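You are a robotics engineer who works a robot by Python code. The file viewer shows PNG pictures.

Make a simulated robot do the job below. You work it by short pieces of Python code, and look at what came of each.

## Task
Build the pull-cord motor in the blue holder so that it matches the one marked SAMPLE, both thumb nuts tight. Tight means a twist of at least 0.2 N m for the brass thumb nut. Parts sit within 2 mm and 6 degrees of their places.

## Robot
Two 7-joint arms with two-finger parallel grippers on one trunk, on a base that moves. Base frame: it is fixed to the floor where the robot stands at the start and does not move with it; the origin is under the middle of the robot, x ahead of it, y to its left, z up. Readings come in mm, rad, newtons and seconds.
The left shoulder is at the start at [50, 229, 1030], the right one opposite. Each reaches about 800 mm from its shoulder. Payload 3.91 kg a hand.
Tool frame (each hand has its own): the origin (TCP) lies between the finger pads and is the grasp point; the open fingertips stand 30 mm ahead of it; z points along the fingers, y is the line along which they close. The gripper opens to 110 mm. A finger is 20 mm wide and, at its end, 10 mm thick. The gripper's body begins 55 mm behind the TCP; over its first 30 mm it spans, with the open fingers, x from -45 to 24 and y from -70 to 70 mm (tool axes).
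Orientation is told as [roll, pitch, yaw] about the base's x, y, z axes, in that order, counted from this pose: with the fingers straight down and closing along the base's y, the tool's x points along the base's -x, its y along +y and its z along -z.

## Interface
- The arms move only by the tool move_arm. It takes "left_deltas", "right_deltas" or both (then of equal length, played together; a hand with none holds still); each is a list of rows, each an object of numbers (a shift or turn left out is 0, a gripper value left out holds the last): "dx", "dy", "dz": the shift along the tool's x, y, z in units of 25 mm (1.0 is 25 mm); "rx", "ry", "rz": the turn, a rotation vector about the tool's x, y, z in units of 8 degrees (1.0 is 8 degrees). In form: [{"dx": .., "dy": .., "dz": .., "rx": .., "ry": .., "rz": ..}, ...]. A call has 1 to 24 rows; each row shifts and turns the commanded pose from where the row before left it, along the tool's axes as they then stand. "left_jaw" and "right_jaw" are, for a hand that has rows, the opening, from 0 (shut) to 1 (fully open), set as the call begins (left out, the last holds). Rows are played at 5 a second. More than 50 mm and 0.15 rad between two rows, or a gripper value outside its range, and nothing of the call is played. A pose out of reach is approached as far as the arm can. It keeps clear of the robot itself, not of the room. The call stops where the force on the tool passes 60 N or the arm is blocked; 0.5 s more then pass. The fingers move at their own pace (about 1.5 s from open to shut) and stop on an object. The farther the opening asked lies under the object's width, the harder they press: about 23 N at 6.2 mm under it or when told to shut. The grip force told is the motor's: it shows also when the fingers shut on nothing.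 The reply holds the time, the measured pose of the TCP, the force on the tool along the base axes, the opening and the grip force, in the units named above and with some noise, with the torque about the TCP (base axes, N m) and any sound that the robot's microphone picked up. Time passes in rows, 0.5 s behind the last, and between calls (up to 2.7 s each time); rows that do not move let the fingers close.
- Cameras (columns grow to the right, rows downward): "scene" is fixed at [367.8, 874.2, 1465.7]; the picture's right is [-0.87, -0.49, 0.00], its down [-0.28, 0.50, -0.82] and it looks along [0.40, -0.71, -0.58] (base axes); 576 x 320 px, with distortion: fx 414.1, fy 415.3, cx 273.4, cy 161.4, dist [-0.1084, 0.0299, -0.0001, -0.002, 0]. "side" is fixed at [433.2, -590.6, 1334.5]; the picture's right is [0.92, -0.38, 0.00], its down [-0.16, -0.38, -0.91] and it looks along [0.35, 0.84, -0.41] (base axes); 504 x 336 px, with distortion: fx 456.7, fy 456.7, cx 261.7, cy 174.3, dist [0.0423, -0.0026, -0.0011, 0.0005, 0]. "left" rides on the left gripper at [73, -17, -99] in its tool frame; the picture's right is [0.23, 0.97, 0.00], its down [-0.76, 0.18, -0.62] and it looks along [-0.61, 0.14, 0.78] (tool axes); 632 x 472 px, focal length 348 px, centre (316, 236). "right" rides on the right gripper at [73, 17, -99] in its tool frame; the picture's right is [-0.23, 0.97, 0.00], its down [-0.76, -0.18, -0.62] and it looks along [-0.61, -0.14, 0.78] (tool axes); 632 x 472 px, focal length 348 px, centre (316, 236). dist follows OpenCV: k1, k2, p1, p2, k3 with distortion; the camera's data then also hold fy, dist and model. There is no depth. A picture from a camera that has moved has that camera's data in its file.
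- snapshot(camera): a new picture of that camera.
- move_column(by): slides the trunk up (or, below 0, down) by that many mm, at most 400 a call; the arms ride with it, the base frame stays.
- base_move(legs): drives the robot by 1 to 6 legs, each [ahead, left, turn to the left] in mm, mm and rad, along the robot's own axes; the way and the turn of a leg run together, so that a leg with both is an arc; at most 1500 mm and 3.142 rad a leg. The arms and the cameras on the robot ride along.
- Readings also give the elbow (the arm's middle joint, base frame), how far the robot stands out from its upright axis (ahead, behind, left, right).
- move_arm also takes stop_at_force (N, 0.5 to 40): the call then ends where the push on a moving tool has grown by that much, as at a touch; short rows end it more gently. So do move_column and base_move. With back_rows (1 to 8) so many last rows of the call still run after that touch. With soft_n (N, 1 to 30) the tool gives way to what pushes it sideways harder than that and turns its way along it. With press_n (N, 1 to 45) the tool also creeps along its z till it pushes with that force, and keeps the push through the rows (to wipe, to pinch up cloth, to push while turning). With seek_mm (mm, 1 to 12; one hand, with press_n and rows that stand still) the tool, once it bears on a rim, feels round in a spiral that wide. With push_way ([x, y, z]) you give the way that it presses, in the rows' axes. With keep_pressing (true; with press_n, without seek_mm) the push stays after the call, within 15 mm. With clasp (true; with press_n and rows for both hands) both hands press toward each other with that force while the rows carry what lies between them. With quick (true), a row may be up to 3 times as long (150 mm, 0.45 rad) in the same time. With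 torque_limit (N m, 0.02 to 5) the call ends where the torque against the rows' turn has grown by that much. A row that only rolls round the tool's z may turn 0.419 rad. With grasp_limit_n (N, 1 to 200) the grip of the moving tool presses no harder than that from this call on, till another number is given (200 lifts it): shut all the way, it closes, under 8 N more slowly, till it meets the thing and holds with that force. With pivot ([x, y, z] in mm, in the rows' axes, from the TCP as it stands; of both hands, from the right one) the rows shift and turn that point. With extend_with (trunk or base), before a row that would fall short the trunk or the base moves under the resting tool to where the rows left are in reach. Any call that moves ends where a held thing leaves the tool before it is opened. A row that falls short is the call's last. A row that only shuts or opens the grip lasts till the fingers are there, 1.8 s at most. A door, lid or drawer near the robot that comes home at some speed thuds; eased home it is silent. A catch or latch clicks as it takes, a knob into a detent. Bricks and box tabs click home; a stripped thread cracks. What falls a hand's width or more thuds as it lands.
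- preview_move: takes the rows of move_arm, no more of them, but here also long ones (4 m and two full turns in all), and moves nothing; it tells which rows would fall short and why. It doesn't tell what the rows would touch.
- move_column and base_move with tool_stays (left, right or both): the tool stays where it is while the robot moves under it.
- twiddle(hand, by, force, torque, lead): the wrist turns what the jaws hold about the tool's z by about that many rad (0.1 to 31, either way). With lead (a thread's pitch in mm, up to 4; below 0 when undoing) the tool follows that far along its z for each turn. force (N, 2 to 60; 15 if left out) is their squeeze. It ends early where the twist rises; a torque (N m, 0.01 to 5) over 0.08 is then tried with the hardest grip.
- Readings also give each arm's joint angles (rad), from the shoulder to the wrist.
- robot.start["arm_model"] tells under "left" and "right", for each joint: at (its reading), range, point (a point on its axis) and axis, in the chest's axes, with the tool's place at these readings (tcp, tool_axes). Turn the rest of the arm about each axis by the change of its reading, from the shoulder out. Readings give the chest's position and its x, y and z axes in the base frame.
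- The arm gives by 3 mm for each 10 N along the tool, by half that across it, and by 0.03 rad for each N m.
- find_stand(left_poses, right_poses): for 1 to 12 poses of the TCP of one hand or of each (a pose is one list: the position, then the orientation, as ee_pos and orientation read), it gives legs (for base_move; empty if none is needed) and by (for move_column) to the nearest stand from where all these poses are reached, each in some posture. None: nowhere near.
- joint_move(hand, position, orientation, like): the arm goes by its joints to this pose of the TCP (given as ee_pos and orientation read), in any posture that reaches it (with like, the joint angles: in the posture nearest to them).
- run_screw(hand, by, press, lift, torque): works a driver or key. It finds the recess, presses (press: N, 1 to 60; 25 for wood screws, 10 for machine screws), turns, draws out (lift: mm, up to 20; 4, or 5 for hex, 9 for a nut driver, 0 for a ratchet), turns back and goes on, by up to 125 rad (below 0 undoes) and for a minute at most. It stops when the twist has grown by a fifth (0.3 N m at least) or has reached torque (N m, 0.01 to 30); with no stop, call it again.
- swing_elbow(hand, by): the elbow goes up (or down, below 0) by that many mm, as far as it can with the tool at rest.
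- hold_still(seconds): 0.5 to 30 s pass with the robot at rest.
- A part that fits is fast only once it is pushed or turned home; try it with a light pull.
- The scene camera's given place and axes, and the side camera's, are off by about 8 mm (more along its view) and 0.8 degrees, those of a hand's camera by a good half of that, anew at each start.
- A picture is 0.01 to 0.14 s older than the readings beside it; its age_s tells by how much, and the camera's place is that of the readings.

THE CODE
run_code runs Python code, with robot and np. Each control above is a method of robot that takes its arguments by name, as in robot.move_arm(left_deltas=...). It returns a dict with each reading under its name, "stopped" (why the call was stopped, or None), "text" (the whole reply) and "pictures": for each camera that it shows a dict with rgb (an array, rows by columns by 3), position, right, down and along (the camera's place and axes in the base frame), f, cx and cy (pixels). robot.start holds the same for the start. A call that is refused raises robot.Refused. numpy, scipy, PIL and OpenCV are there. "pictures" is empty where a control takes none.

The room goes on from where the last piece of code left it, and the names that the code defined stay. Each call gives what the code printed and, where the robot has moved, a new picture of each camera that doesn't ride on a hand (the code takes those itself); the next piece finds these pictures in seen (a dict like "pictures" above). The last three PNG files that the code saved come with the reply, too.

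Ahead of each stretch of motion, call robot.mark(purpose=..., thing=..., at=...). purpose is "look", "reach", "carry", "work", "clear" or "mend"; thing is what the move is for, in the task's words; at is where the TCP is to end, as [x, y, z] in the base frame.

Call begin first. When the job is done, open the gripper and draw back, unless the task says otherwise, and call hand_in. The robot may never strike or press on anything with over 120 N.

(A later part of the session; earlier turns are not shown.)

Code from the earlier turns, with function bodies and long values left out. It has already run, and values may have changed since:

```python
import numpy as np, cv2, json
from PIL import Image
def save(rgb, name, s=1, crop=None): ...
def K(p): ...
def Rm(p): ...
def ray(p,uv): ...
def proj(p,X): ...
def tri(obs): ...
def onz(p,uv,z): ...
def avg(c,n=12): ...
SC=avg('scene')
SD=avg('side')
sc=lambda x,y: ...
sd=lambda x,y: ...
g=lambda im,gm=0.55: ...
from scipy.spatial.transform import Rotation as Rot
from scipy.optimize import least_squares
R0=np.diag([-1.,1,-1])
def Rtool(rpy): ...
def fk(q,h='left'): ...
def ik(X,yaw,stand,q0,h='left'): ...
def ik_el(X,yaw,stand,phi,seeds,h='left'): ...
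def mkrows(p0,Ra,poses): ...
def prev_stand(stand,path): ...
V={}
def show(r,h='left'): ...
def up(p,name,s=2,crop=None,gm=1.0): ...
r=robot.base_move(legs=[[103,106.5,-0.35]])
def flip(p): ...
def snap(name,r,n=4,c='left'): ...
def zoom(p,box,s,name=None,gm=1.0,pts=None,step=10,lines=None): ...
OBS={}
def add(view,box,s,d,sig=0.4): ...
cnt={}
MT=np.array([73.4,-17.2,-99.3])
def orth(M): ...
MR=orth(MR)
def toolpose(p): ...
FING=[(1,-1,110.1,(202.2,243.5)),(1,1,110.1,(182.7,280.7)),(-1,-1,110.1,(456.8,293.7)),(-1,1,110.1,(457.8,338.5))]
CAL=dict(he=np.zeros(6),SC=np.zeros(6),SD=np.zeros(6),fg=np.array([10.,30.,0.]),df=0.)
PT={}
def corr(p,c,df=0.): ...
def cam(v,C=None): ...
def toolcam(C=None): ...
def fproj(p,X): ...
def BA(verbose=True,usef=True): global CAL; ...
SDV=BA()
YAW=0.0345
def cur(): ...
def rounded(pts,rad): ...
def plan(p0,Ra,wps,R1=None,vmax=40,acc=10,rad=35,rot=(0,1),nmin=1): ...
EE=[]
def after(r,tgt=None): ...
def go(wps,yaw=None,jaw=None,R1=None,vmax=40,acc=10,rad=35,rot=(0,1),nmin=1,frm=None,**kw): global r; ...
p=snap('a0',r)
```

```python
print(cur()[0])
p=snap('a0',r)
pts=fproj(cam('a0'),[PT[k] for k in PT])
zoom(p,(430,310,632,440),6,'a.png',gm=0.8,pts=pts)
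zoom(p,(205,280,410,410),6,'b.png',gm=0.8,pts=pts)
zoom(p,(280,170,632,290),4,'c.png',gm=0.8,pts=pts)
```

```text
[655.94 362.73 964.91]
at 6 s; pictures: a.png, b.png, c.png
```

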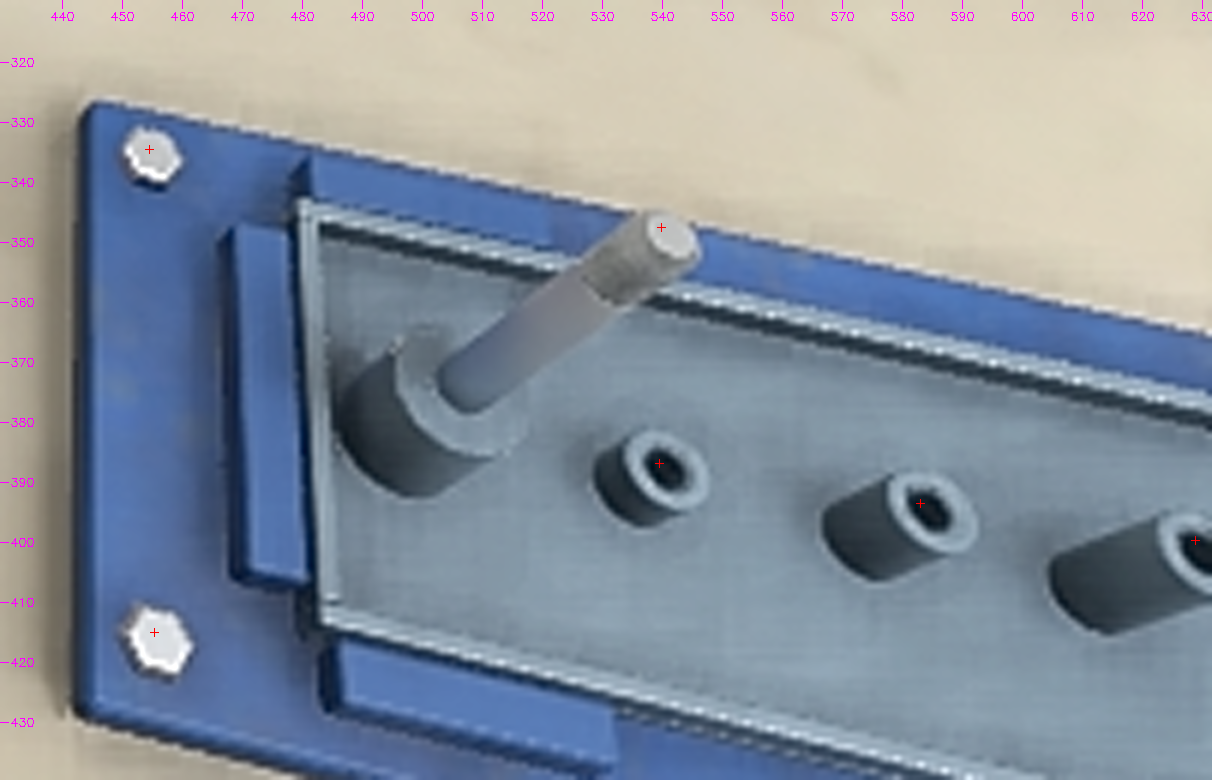

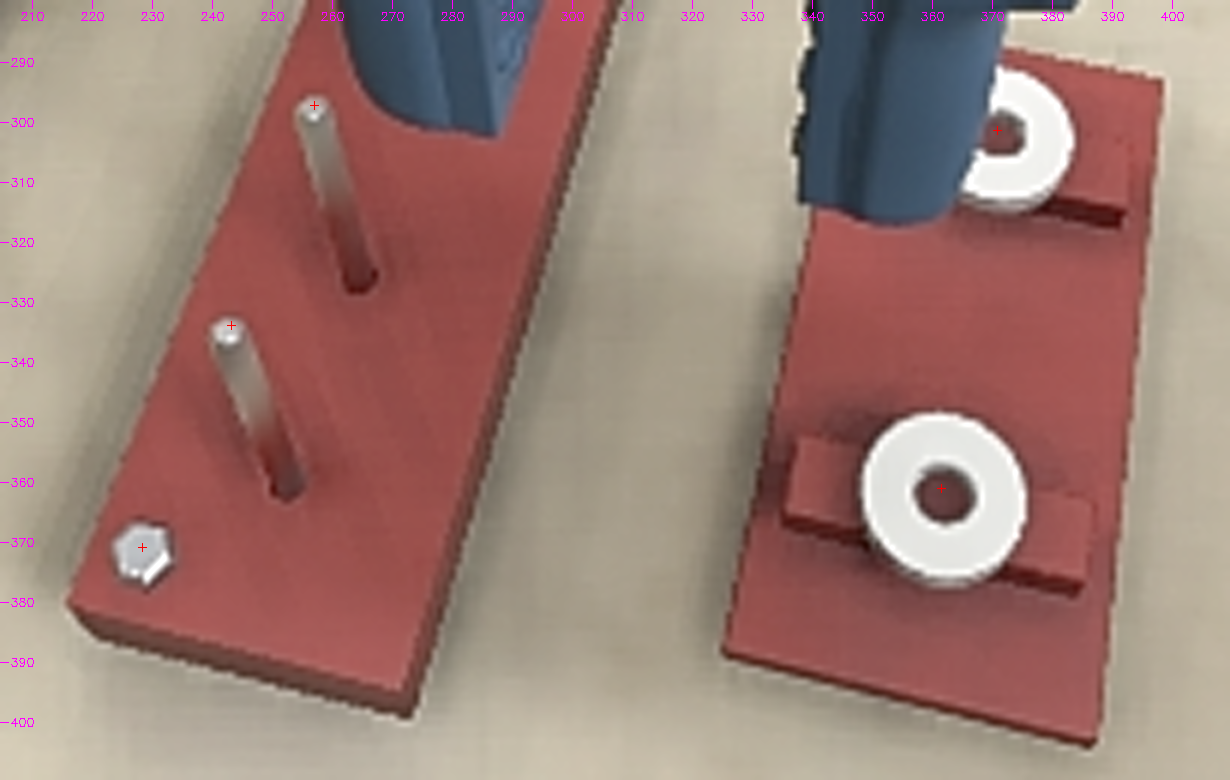

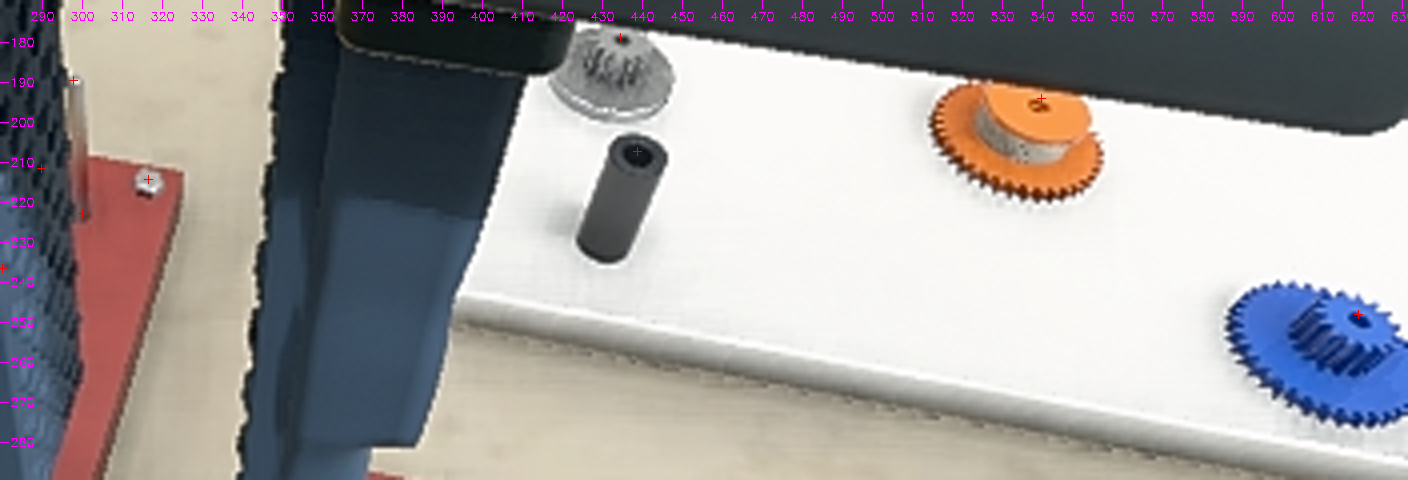

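```python
add('a0',(430,310),6,dict(hsFL=(153,153),hsNL=(159,637),studL=(672,238),b1=(665,469),b2=(929,509)),0.3)
add('a0',(205,280),6,dict(pin5=(313,110),pin6=(228,332),rsN=(141,548),w2=(944,494),w1=(1000,134)),0.3)
add('a0',(280,170),4,dict(rsF=(149,180),grey=(622,39),spL=(638,154),orange=(1039,104),blue=(1360,320),pin1=(74,80)),0.4)
FING+= [(1,1,18.5,(205+497.5/6-.5,280+137.5/6-.5)),(-1,1,18.5,(205+798.5/6-.5,280+202.5/6-.5))]
SDV=BA()
for k in ('pin6','pin5','pin1','b1','b6','studL','w2'): print(k,PT[k],SDV[k])
X=PT['pin6']
go([[X[0],X[1],935],[X[0],X[1],X[2]+30+8]],yaw=YAW,jaw=14,rad=30,vmax=30)
p=snap('a1',r)
pts=fproj(cam('a1'),[PT[k] for k in PT])
save(p['rgb'],'a.png',2)
zoom(p,(240,230,400,400),6,'b.png',gm=0.8,pts=pts)
```

```text
he [-1.02  0.9   4.19] [-4.56  1.2   3.96] sd [0.2  0.65 1.05] [0.92 0.88 0.73] fg [ 9.78 29.45  0.72] df 0.04 camtool [ 71.78 -15.78 -95.46]
d2 rms 0.31 worst pin1 0.99
d1 rms 0.20 worst studL 0.52
SC rms 0.34 worst hsFL 0.69
SD rms 0.35 worst hsFL 0.81
a0 rms 0.17 worst pin1 0.38
fing [ 0.13  0.09 -0.44 -0.95  0.05  0.34  0.    0.8   0.35  0.13 -0.73 -0.09]
pin6 [654.93 409.08 859.32] [0.55 0.43 1.62]
pin5 [680.65 410.04 859.18] [0.84 0.57 1.97]
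pin1 [783.58 413.49 859.07] [0.84 0.46 1.45]
b1 [686.26 219.45 820.1 ] [0.41 0.3  1.39]
b6 [690.85  98.03 845.49] [0.54 0.61 1.72]
studL [685.25 244.28 873.91] [0.41 0.25 1.3 ]
w2 [673.09 335.22 817.28] [0.61 0.25 1.77]
t 7.6 stop None | pos [655.5  410.96 896.54] rpy(mrad) [ 0.52  3.68 34.45] err [ 0.57  1.88 -0.78] | F [0.6, 0.0, 1.1] M [-0.02, 0.03, 0.0] gap 13.6 gf 0.1
   >> left joints allow a turn about the tool's z of: [3.665, -2.269]
at 8 s; pictures: scene, side, a.png, b.png
```

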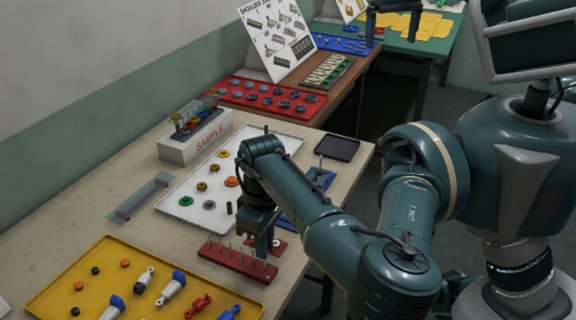

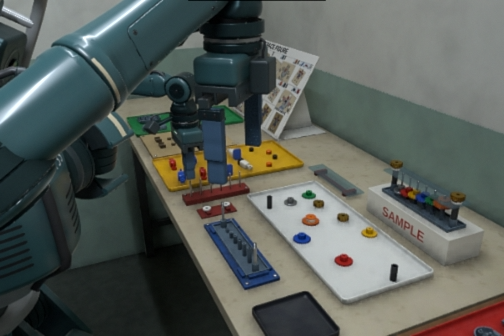

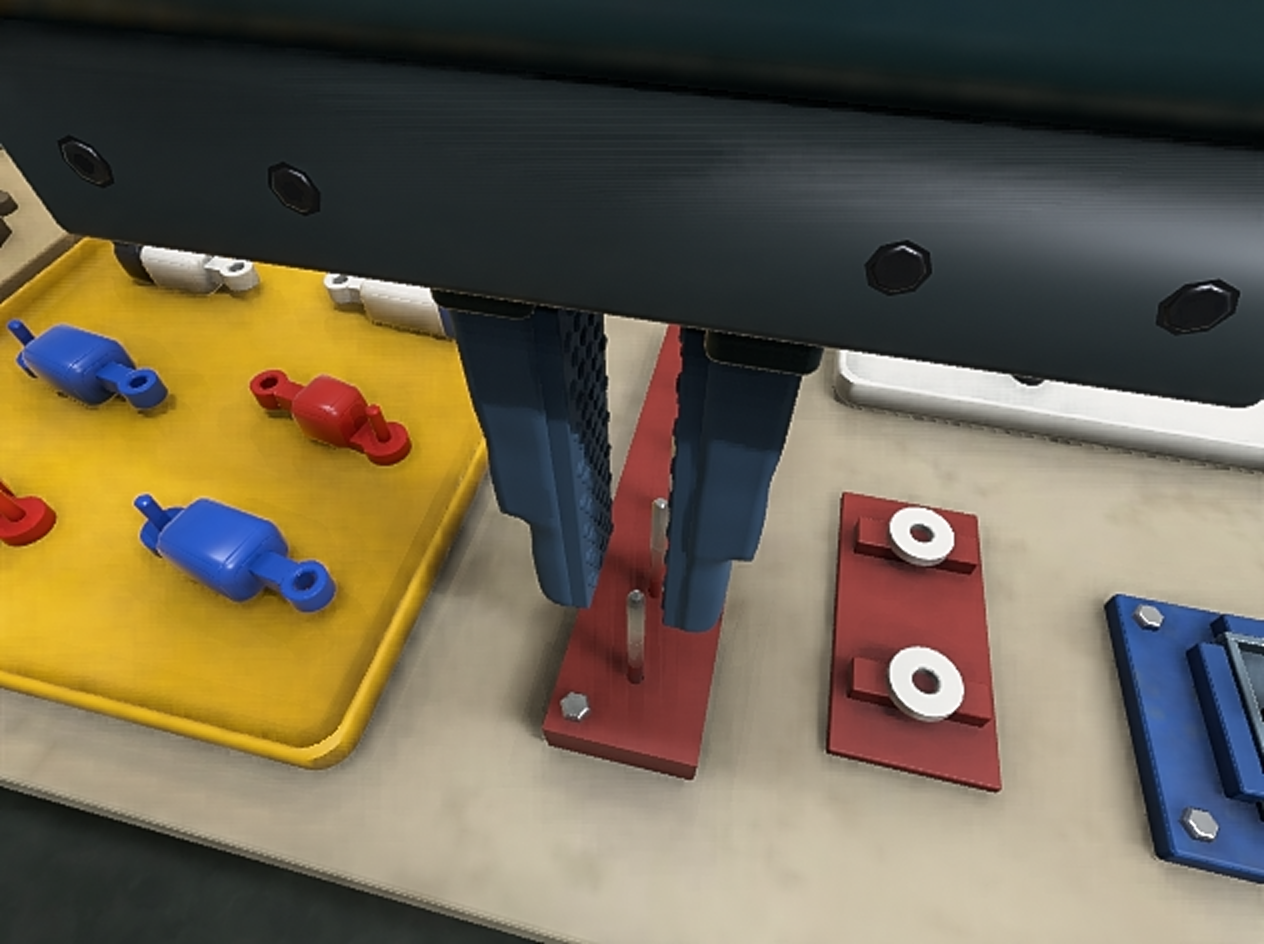

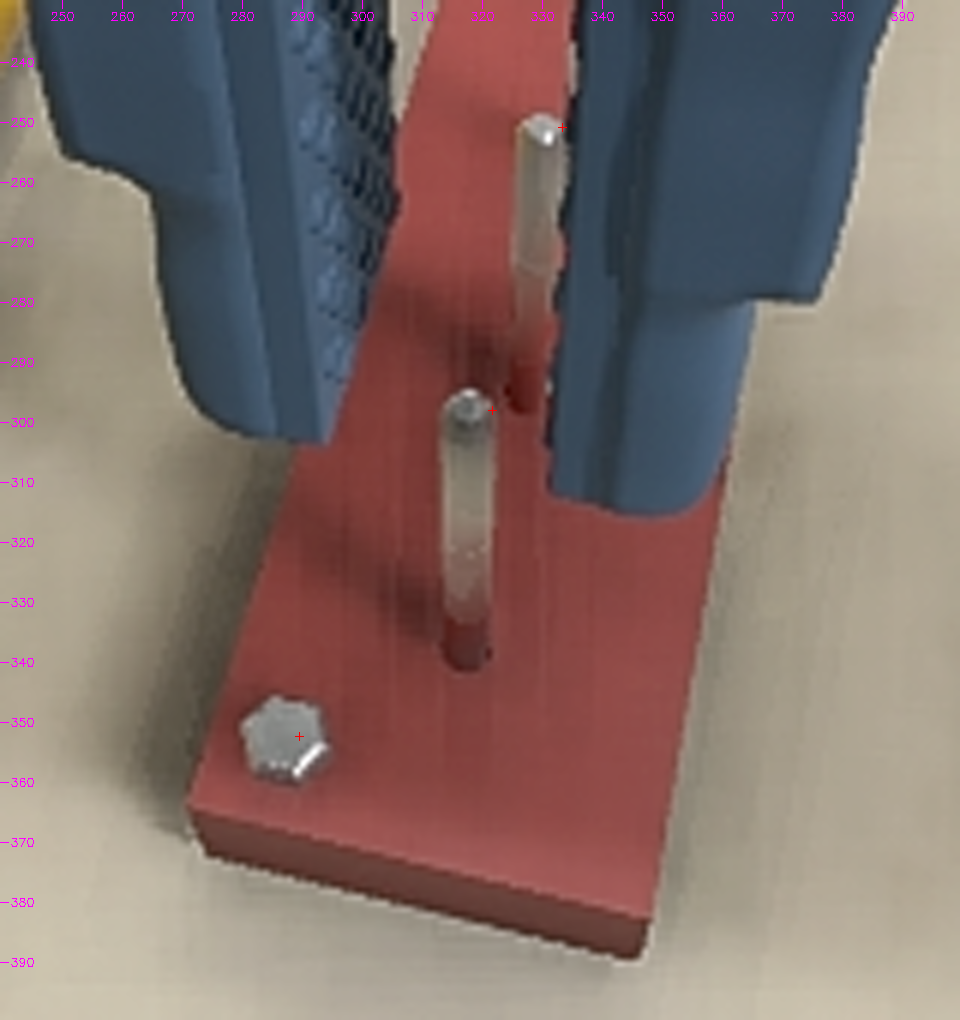

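```python
print(cur()[0], r['left_ee_pos'], r['left_joint angles'], r['chest position'], r['robot x, y, heading'])
q=flip(avg('left',4));print(np.abs(q['rgb'].astype(float)-V['a1']['rgb']).mean(), q['age_s'])
pts=fproj(cam('a1'),[PT[k] for k in PT])
zoom(V['a1'],(400,235,632,440),5,'a.png',gm=0.9,pts=pts)
for e in EE:
    print(e[0]-e[2], (Rot.from_matrix(e[1]@R0).as_euler('xyz')-e[3])*1000)
def fkw(r):
    Rc=np.array(r['chest axes']).T;p,R,_=fk(r['left_joint angles']);return Rc@p+r['chest position'],Rc@R
print(fkw(r)[0])
```

```text
[655.5  410.96 896.54] [654.3, 410.7, 897.1] [1.302, 2.498, -1.246, 2.398, 1.834, -1.52, 0.661] [259.3, 127.3, 1027.7] [258.8, 129.1, -0.702]
4.2369976042337125 0.116
[-1.26 -1.37  0.81] [ 0.4   2.21 -0.69]
[ 1.2   0.26 -0.56] [-0.48  2.68 -0.55]
[655.09 409.66 896.79]
at 8 s; pictures: a.png
```

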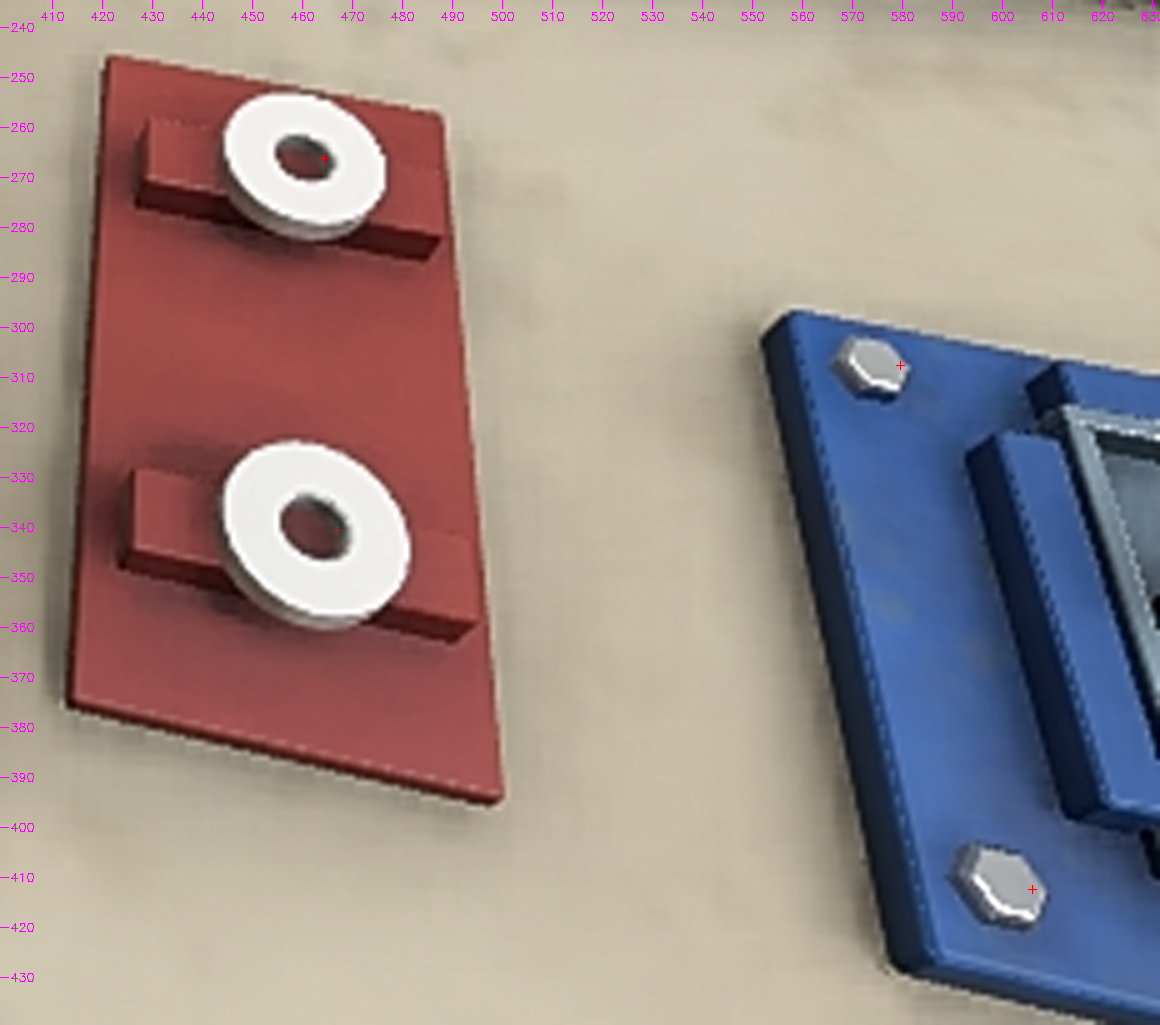

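```python
add('a1',(400,235),5,dict(w1=(305,158),w2=(315,527),hsFL=(874,362),hsNL=(1004,880)),0.3)
add('a1',(240,230),6,dict(pin6=(467,405),pin5=(541,128),rsN=(283,733)),0.3)
FING+= [(1,1,13.6,(240+328.5/6-.5,230+442.5/6-.5)),(-1,1,13.6,(240+549.5/6-.5,230+495.5/6-.5))]
POSE={}
def meas(v):
    p=V[v];p1,R1=toolpose(p);R2=Rtool(p['rpy'])
    return (p1+p['ee'])/2, R1@Rot.from_rotvec(Rot.from_matrix(R1.T@R2).as_rotvec()/2).as_matrix()
def camof(p,R,C=None):
    tc=toolcam(C);M=Rm(tc)@R.T
    return dict(position=p+R@tc['position'],right=M[0],down=M[1],along=M[2],f=tc['f'],cx=tc['cx'],cy=tc['cy'])
MEAS={}
def vpose(v,d=None):
    if v not in MEAS: MEAS[v]=meas(v)
    p,R=MEAS[v];d=POSE.get(v,np.zeros(6)) if d is None else d
    return p+d[:3],Rot.from_rotvec(d[3:]).as_matrix()@R
def cam(v,C=None,d=None):
    C=C or CAL
    return corr(V[v],C[v]) if v in('SC','SD') else camof(*vpose(v,d),C)
PSIG=np.r_[[.5]*3,[.0012]*3]
EXTRA=[]  # functions of a dict of points -> residuals
def BA(verbose=True):
    global CAL
    cnt={}
    for (v,k) in OBS: cnt.setdefault(k,[]).append(v)
    names=[k for k in cnt if len(cnt[k])>=2];idx={k:i for i,k in enumerate(names)}
    X0=np.array([PT[k] if k in PT else tri([(cam(v),OBS[(v,k)][:2]) for v in cnt[k]])[0] for k in names])
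    views={}
    for (v,k),o in OBS.items():
        if k in idx: views.setdefault(v,[]).append((idx[k],)+tuple(o))
    views={v:np.array(a) for v,a in views.items()};hv=[v for v in views if v not in('SC','SD')];n0=22+6*len(hv)
    def un(x): return dict(he=x[:6],SC=x[6:12],SD=x[12:18],fg=x[18:21],df=x[21]),dict(zip(hv,x[22:n0].reshape(-1,6))),x[n0:].reshape(-1,3)
    FX=np.array([(sx,sy,gap) for sy,sx,gap,uv in FING]);FU=np.array([f_[3] for f_ in FING])
    def fres(C): return fproj(toolcam(C),np.c_[FX[:,0]*C['fg'][0],FX[:,1]*(FX[:,2]/2+C['fg'][2]),np.full(len(FX),C['fg'][1])])-FU
    def f(x):
        C,D,X=un(x);res=[]
        for v,a in views.items(): res.append(((fproj(cam(v,C,D.get(v)),X[a[:,0].astype(int)])-a[:,1:3])/a[:,3:4]).ravel())
        res.append(fres(C).ravel()/0.5)
        res+=[D[v]/PSIG for v in hv]
        if EXTRA:
            dd=dict(zip(names,X));res+=[np.atleast_1d(e(dd)) for e in EXTRA]
        res+= [C['he']/np.r_[[3]*3,[.008]*3],C['SC']/np.r_[[8]*3,[.014]*3],C['SD']/np.r_[[8]*3,[.014]*3],(C['fg']-[10,30,0])/[1,1,.7],[C['df']/0.3]]
        return np.concatenate(res)
    x0=np.r_[CAL['he'],CAL['SC'],CAL['SD'],CAL['fg'],CAL['df'],np.concatenate([POSE.get(v,np.zeros(6)) for v in hv]),X0.ravel()]
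    s=least_squares(f,x0,loss='soft_l1',f_scale=2,x_scale='jac',max_nfev=15)
    CAL,D,X=un(s.x);POSE.update(D);cov=np.linalg.inv(s.jac.T@s.jac);sdv=np.sqrt(np.diag(cov))
    for k in names: PT[k]=X[idx[k]]
    if verbose:
        print('he',CAL['he'][:3],CAL['he'][3:]*1000,'sd',sdv[:3],sdv[3:6]*1000,'fg',CAL['fg'],'df',round(CAL['df'],2),'camtool',toolcam()['position'])
        for v,a in views.items():
            e=fproj(cam(v),X[a[:,0].astype(int)])-a[:,1:3];n=np.linalg.norm(e,axis=1)
            print(v,'rms %.2f'%np.sqrt((n**2).mean()),'worst',names[int(a[n.argmax(),0])],round(n.max(),2), (POSE[v]*[1,1,1,1e3,1e3,1e3]) if v in POSE else '')
        print('fing',fres(CAL).ravel())
    return {k:sdv[n0+3*i:n0+3+3*i] for k,i in idx.items()}
SDV=BA()
for k in ('pin6','pin5','pin1','b1','b6','studL','w2'): print(k,PT[k],SDV[k])
p,R=vpose('a1');print(p,Rot.from_matrix(R@R0).as_euler('xyz')*1000,'pin in tool',R.T@(PT['pin6']-p))
print('base',onz(cam('a1'),(240+467.5/6-.5,230+650.5/6-.5),PT['pb1'][2]),PT['pb1'])
```

```text
he [-0.82  0.42  3.8 ] [-1.05  2.61  0.92] sd [0.35 0.7  0.89] [2.37 2.2  1.55] fg [ 9.8  29.57  0.86] df -0.03 camtool [ 71.59 -15.94 -96.07]
d2 rms 0.16 worst pin1 0.46 [-0.22 -0.36  0.02 -0.08  0.05 -0.27]
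d1 rms 0.17 worst pin6 0.41 [-0.02  0.28  0.15  0.04 -0.18  0.79]
SC rms 0.32 worst hsFL 0.67 
SD rms 0.37 worst orange 0.83 
a0 rms 0.13 worst rsN 0.25 [-0.14  0.41 -0.3  -0.06  0.45  0.28]
a1 rms 0.11 worst pin6 0.17 [ 0.33 -0.29  0.15  0.05 -0.36 -0.27]
fing [ 0.35  0.34 -0.04 -0.65  0.07 -0.11  0.04  0.33  0.3   0.07 -0.27 -0.17 -0.63  0.5   0.11 -0.31]
pin6 [655.33 410.7  858.08] [0.69 0.49 1.56]
pin5 [681.04 411.51 857.88] [0.8  0.5  1.53]
pin1 [784.44 414.92 857.72] [1.09 0.68 1.54]
b1 [686.19 220.24 818.59] [0.72 0.55 1.48]
b6 [690.31  98.24 844.14] [0.89 0.92 1.84]
studL [685.4  245.04 872.6 ] [0.6  0.46 1.32]
w2 [673.21 336.41 815.65] [0.7  0.45 1.52]
[655.23 410.54 896.97] [ 0.79  1.98 34.45] pin in tool [-0.18  0.13 38.89]
base [654.9  410.53 814.2 ] [785.16 415.11 814.2 ]
at 8 s; pictures: none, as the robot has not moved
```

```python
CMD=[vpose('a1')[0].copy(),Rtool([0,0,YAW])]
HIST=[]
def after(r):
    p,R=cur();ee=np.array(r['left_ee_pos']);m=(p+ee)/2
    rpy=(Rot.from_matrix(R@R0).as_euler('xyz')+r['left_orientation'])/2
    HIST.append((CMD[0].copy(),CMD[1].copy(),p,R,ee,np.array(r['left_orientation']),r['left_joint angles'],r['chest position']))
    print('t',r['time'],'stop',r['stopped'],'| pos',m,'rpy',rpy*1000,'m-cmd',m-CMD[0],'| F',r['left_ft_force'],'M',r['left_moment'],'gap',r['left_finger_gap'],'gf',r['left_gripper_force'])
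    known=('time','left_','right_','trunk','robot x','stands','chest','left joints allow')
    for l in r['text'].split('\n'):
        if not l.startswith(known): print('   >>',l)
    return r
def run(poses,jaw=None,check=True,**kw):
    global r
    rows=mkrows(CMD[0],CMD[1],poses)
    if jaw is not None: kw['left_jaw']=max(jaw,0)/110.
    if check:
        pv=robot.preview_move(left_deltas=rows)
        if 'every row' not in pv['text']: raise RuntimeError(pv['text'])
    r=robot.move_arm(left_deltas=rows,**kw)
    CMD[0],CMD[1]=np.array(poses[-1][0],float),poses[-1][1]
    return after(r)
def go(wps,yaw=None,jaw=None,R1=None,vmax=40,acc=10,rad=35,rot=(0,1),nmin=1,hold=0,**kw):
    if yaw is not None: R1=Rtool([0,0,yaw])
    poses=plan(CMD[0],CMD[1],wps,R1,vmax,acc,rad,rot,nmin)
    return run(poses+[poses[-1]]*hold,jaw,**kw)
def grip(jaw,n=1,**kw): return run([(CMD[0],CMD[1])]*n,jaw,check=False,**kw)
X=PT['pin6']
robot.mark(purpose='reach',thing='first axle in the red rack',at=[X[0],X[1],X[2]+17.6])
go([[X[0]-0.1,X[1]-0.05,X[2]+17.6]],acc=6)
grip(0)
p=snap('a2',r)
robot.mark(purpose='carry',thing='first axle to the tallest boss',at=[690,98,880])
go([CMD[0]+[0,0,24]],acc=5)
p=snap('a3',r)
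Image.fromarray(np.hstack([zoom(V[k],(260,230,380,380),6,gm=0.8) for k in('a2','a3')])).save('a.png')
```

```text
t 8.9 stop None | pos [655.19 410.01 875.72] rpy [-7.57 -3.04 34.89] m-cmd [-0.05 -0.64  0.04] | F [0.9, -0.4, -0.5] M [-0.02, 0.01, 0.02] gap 13.6 gf 0.0
t 9.4 stop None | pos [655.19 410.19 875.73] rpy [-6.2  -3.1  34.91] m-cmd [-0.04 -0.45  0.05] | F [-0.7, 0.7, 0.1] M [0.02, 0.06, -0.01] gap 2.8 gf 23.0
t 10.7 stop None | pos [655.41 410.67 900.4 ] rpy [-6.78 -3.27 34.71] m-cmd [0.17 0.02 0.73] | F [-0.7, 0.3, 0.2] M [-0.01, -0.01, -0.01] gap 2.8 gf 23.1
at 11 s; pictures: scene, side, a.png
```

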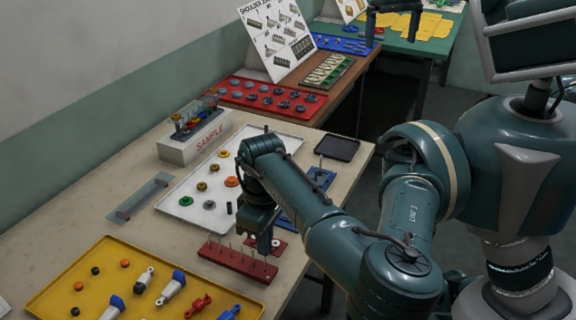

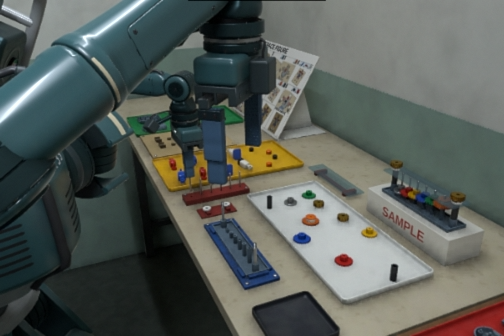

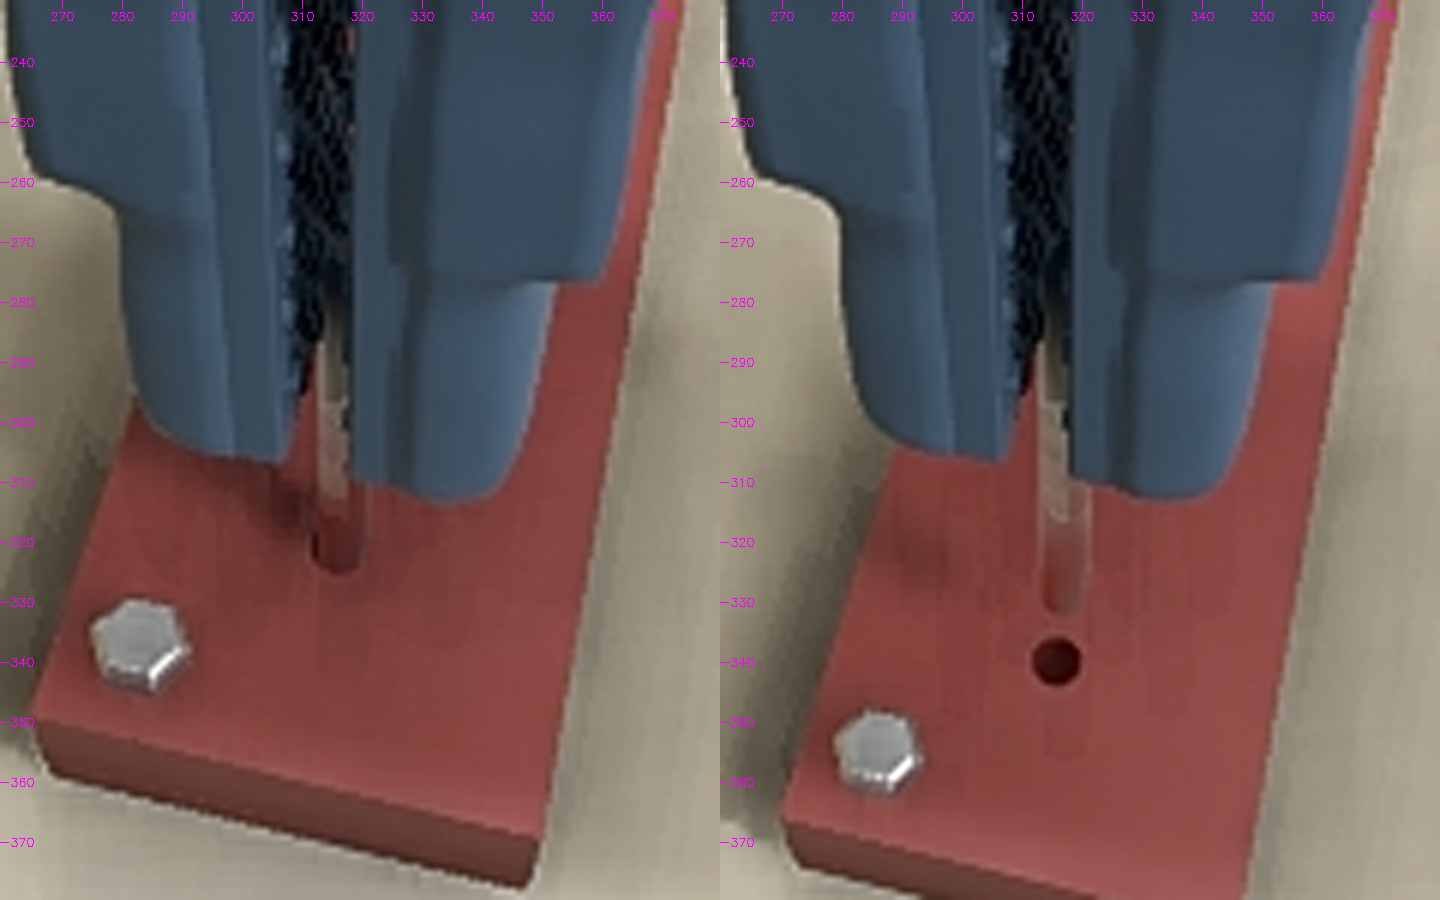

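```python
add('a2',(260,230),6,dict(rsN=(138,638)),0.3)
add('a3',(260,230),6,dict(rsN=(877-720,747),pb6=(1056-720,662)),0.3)
add('a1',(240,230),6,dict(pb6=(467,647)),0.5)
add('a0',(205,280),6,dict(pb6=(288,487)),0.5)
tc=toolcam()
def circ(c,rad,n=40,R=np.eye(3)):
    a=np.linspace(0,2*np.pi,n+1);return np.array(c)+np.c_[rad*np.cos(a),rad*np.sin(a),0*a]@R.T
for z in (68,70,72,74,76): print(z,fproj(tc,[[2,0,z],[0,2,z],[0,-2,z]]).ravel())
robot.mark(purpose='carry',thing='first axle to the tallest boss',at=[690,98,880])
B=PT['b6']
go([[657,400,965],[688,120,965],[B[0],B[1],B[2]+72+9]],rad=60,vmax=45,acc=10)
p=snap('a4',r)
pts=fproj(cam('a4'),[PT[k] for k in PT])
save(p['rgb'],'a.png',2)
zoom(p,(220,270,420,400),7,'b.png',gm=0.8,pts=pts)
```

```text
68 [316.57 329.61 313.58 325.05 321.38 326.77]
70 [316.56 331.26 313.6  326.73 321.33 328.44]
72 [316.56 332.88 313.62 328.37 321.28 330.08]
74 [316.55 334.47 313.64 329.99 321.24 331.69]
76 [316.54 336.04 313.66 331.58 321.19 333.27]
t 14.3 stop None | pos [689.46  98.1  927.11] rpy [-5.26 -0.62 33.3 ] m-cmd [-0.85 -0.14  1.97] | F [-0.4, -0.5, -0.6] M [-0.02, -0.03, 0.01] gap 2.8 gf 23.1
at 14 s; pictures: scene, side, a.png, b.png
```

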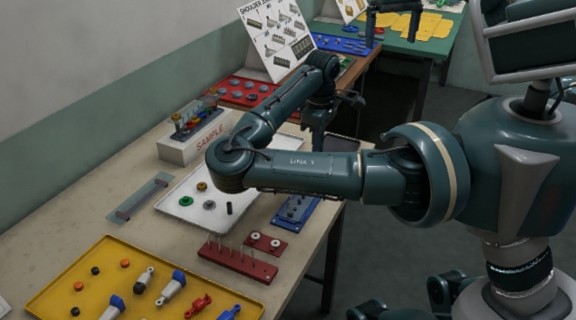

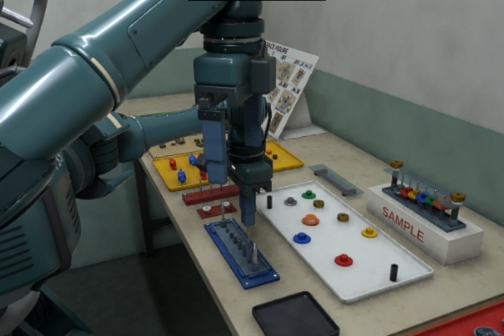

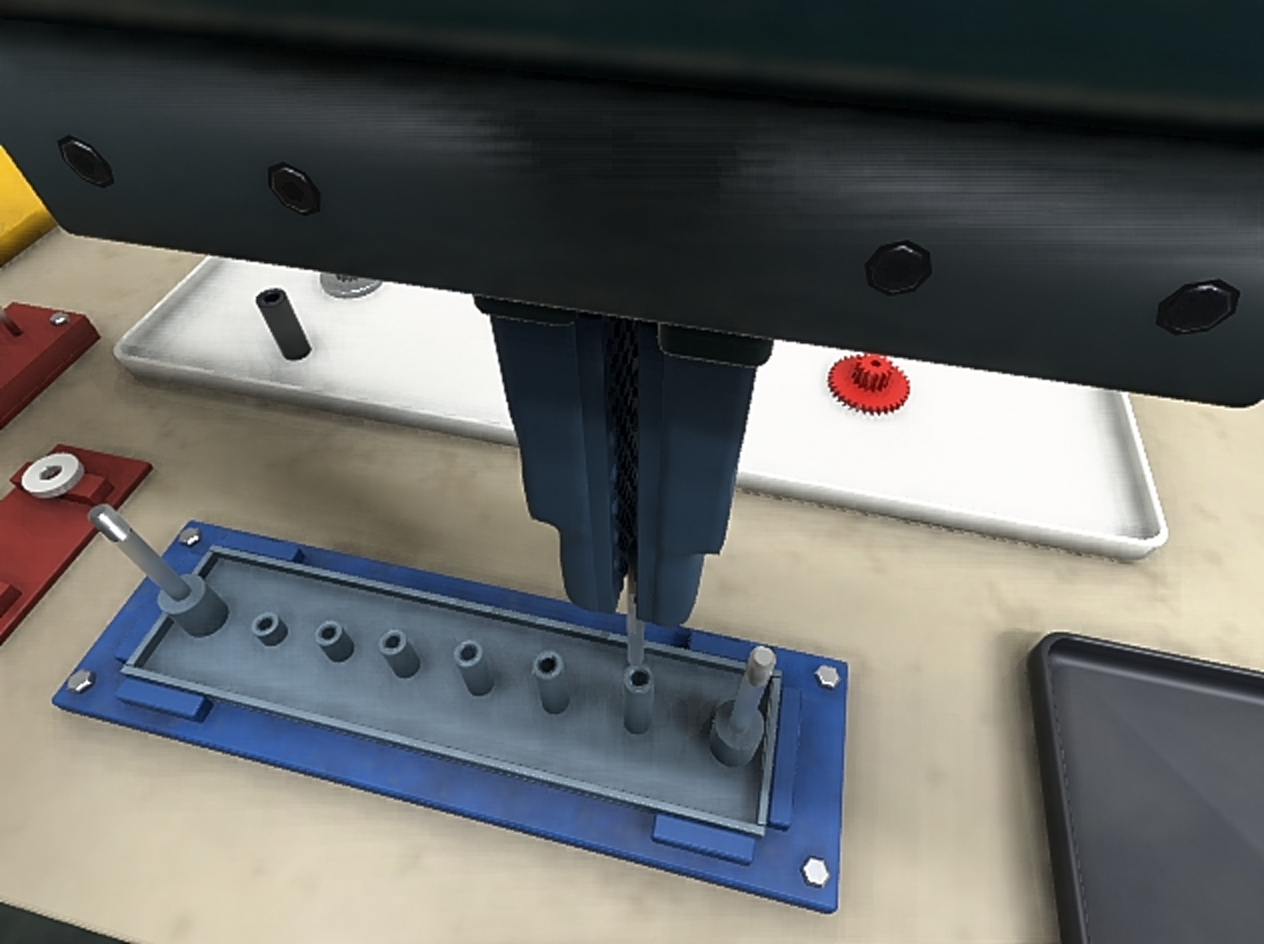

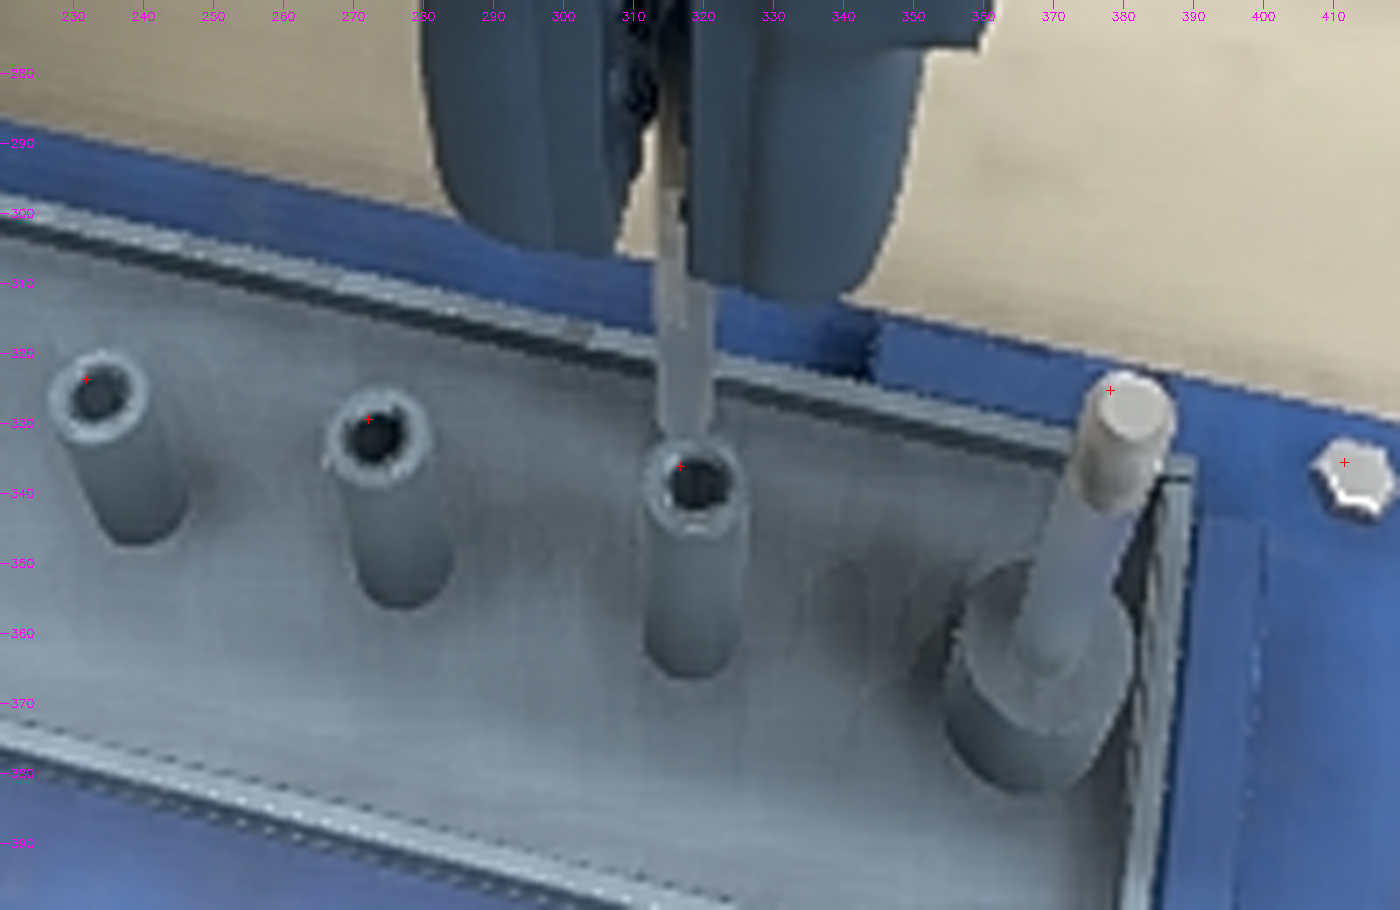

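```python
from scipy.ndimage import map_coordinates, gaussian_filter
from scipy.optimize import minimize
def gray(v,ch=None):
    im=V[v]['rgb'].astype(float)
    return im.mean(2) if ch is None else im@np.array(ch,float)
def fitcirc(v,X,rad,pol=1,search=4,c=None,ch=None,arc=None,frad=True,G=None,d=0.7):
    c=c or cam(v);G=gaussian_filter(gray(v,ch),0.5) if G is None else G
    a=np.linspace(0,2*np.pi,60,endpoint=False) if arc is None else np.radians(np.concatenate([np.arange(x,y,5.) for x,y in arc]))
    u0=fproj(c,X)[0]
    def geo(rr):
        e=fproj(c,np.array(X)+np.c_[rr*np.cos(a),rr*np.sin(a),0*a]);e2=fproj(c,np.array(X)+np.c_[rr*np.cos(a+.01),rr*np.sin(a+.01),0*a])
        t=e2-e;n=np.c_[t[:,1],-t[:,0]];n/=np.linalg.norm(n,axis=1)[:,None];n*=np.sign(((e-u0)*n).sum(1))[:,None];return e,n
    def sc_(s,e,n):
        o=e+s+d*n;i=e+s-d*n
        df=pol*(map_coordinates(G,[o[:,1],o[:,0]],order=1,mode='nearest')-map_coordinates(G,[i[:,1],i[:,0]],order=1,mode='nearest'))
        return -np.mean(np.sign(df)*np.sqrt(np.abs(df)+4)-2*np.sign(df))
    e,n=geo(rad);gr=np.arange(-search,search+.01,.5)
    s=min(((x,y) for x in gr for y in gr),key=lambda s:sc_(np.array(s),e,n))
    if frad:
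        o=minimize(lambda x:sc_(x[:2],*geo(x[2])),[s[0],s[1],rad],method='Nelder-Mead',options=dict(initial_simplex=np.array([s[0],s[1],rad])+np.vstack([np.zeros(3),np.diag([.3,.3,.1])]),xatol=.01,fatol=1e-4));rr=o.x[2]
    else:
        o=minimize(lambda x:sc_(x,e,n),s,method='Nelder-Mead',options=dict(initial_simplex=np.array(s)+np.vstack([np.zeros(2),np.eye(2)*.3]),xatol=.01,fatol=1e-4));rr=rad
    return u0+o.x[:2],rr,-o.fun
for v,ks in (('a4',['b1','b2','b3','b4','b5','b6','w1']),('a0',['b1','b2','w2']),('a1',['w1','w2']),('a3',['w1','w2']),('a2',['w1','w2']),('d2',['b1','b2','b3','b4','b5','b6']),('d1',['b1','b2','b3','b4','b5','b6','w1','w2'])):
    for k in ks:
        u,rr,s=fitcirc(v,PT[k],2.25 if k[0]=='b' else 3.3,ch=[0,.5,.5])
        print(v,k,u,round(rr,2),round(s,1),(u-OBS[(v,k)][:2]) if (v,k) in OBS else '')
        if v[0]=='a': OBS[(v,k)]=(u[0],u[1],0.25)
pts=fproj(cam('a4'),[PT[k] for k in PT])
zoom(V['a4'],(10,140,210,360),6,'a.png',gm=0.8,pts=pts)
zoom(V['a4'],(360,170,480,460),5,'b.png',gm=0.8,pts=pts)
```

```text
a4 b1 [132.09 311.55] 2.26 6.5 
a4 b2 [163.87 316.1 ] 2.17 6.2 
a4 b3 [195.95 320.5 ] 2.13 6.2 
a4 b4 [233.92 325.96] 2.42 5.8 
a4 b5 [273.4  332.29] 2.3 5.9 
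a4 b6 [319.43 338.68] 2.24 5.3 
a4 w1 [ 25.11 235.84] 3.5 8.1 
a0 b1 [540.43 387.87] 2.16 7.2 [0.02 0.12]
a0 b2 [584.38 394.65] 2.11 7.3 [-0.04  0.23]
a0 w2 [362.02 361.95] 3.44 9.1 [0.11 0.03]
a1 w1 [460.34 266.13] 3.41 9.5 [-0.26 -0.07]
a1 w2 [462.48 340.22] 3.48 9.2 [-0.12  0.22]
a3 w1 [457.1  269.94] 3.42 9.7 
a3 w2 [458.57 343.  ] 3.5 9.1 
a2 w1 [470.69 246.87] 3.38 9.4 
a2 w2 [475.03 324.02] 3.48 9.0 
d2 b1 [299.17 445.89] 2.7 4.6 [-0.03 -0.11]
d2 b2 [323.75 429.63] 2.55 4.1 [ 0.15 -0.17]
d2 b3 [347.01 413.81] 2.46 5.1 [0.21 0.01]
d2 b4 [371.62 397.8 ] 2.43 5.6 [ 0.22 -0.  ]
d2 b5 [394.96 382.15] 2.19 6.4 [-0.04  0.15]
d2 b6 [419.42 366.2 ] 2.05 6.6 [0.02 0.  ]
d1 b1 [365.22 249.51] 1.85 7.1 [ 0.09 -0.36]
d1 b2 [384.8  244.53] 1.89 7.1 [ 0.17 -0.6 ]
d1 b3 [403.74 239.85] 1.98 7.8 [-0.13 -0.02]
d1 b4 [424.44 234.8 ] 1.68 7.5 [ 0.06 -0.07]
d1 b5 [445.12 229.85] 1.85 7.6 [-0.25 -0.02]
d1 b6 [466.97 224.68] 1.81 7.6 [0.1  0.06]
d1 w1 [267.93 238.08] 3.15 9.6 [ 0.05 -0.04]
d1 w2 [270.59 269.46] 3.24 9.8 [0.22 0.09]
at 14 s; pictures: a.png, b.png
```

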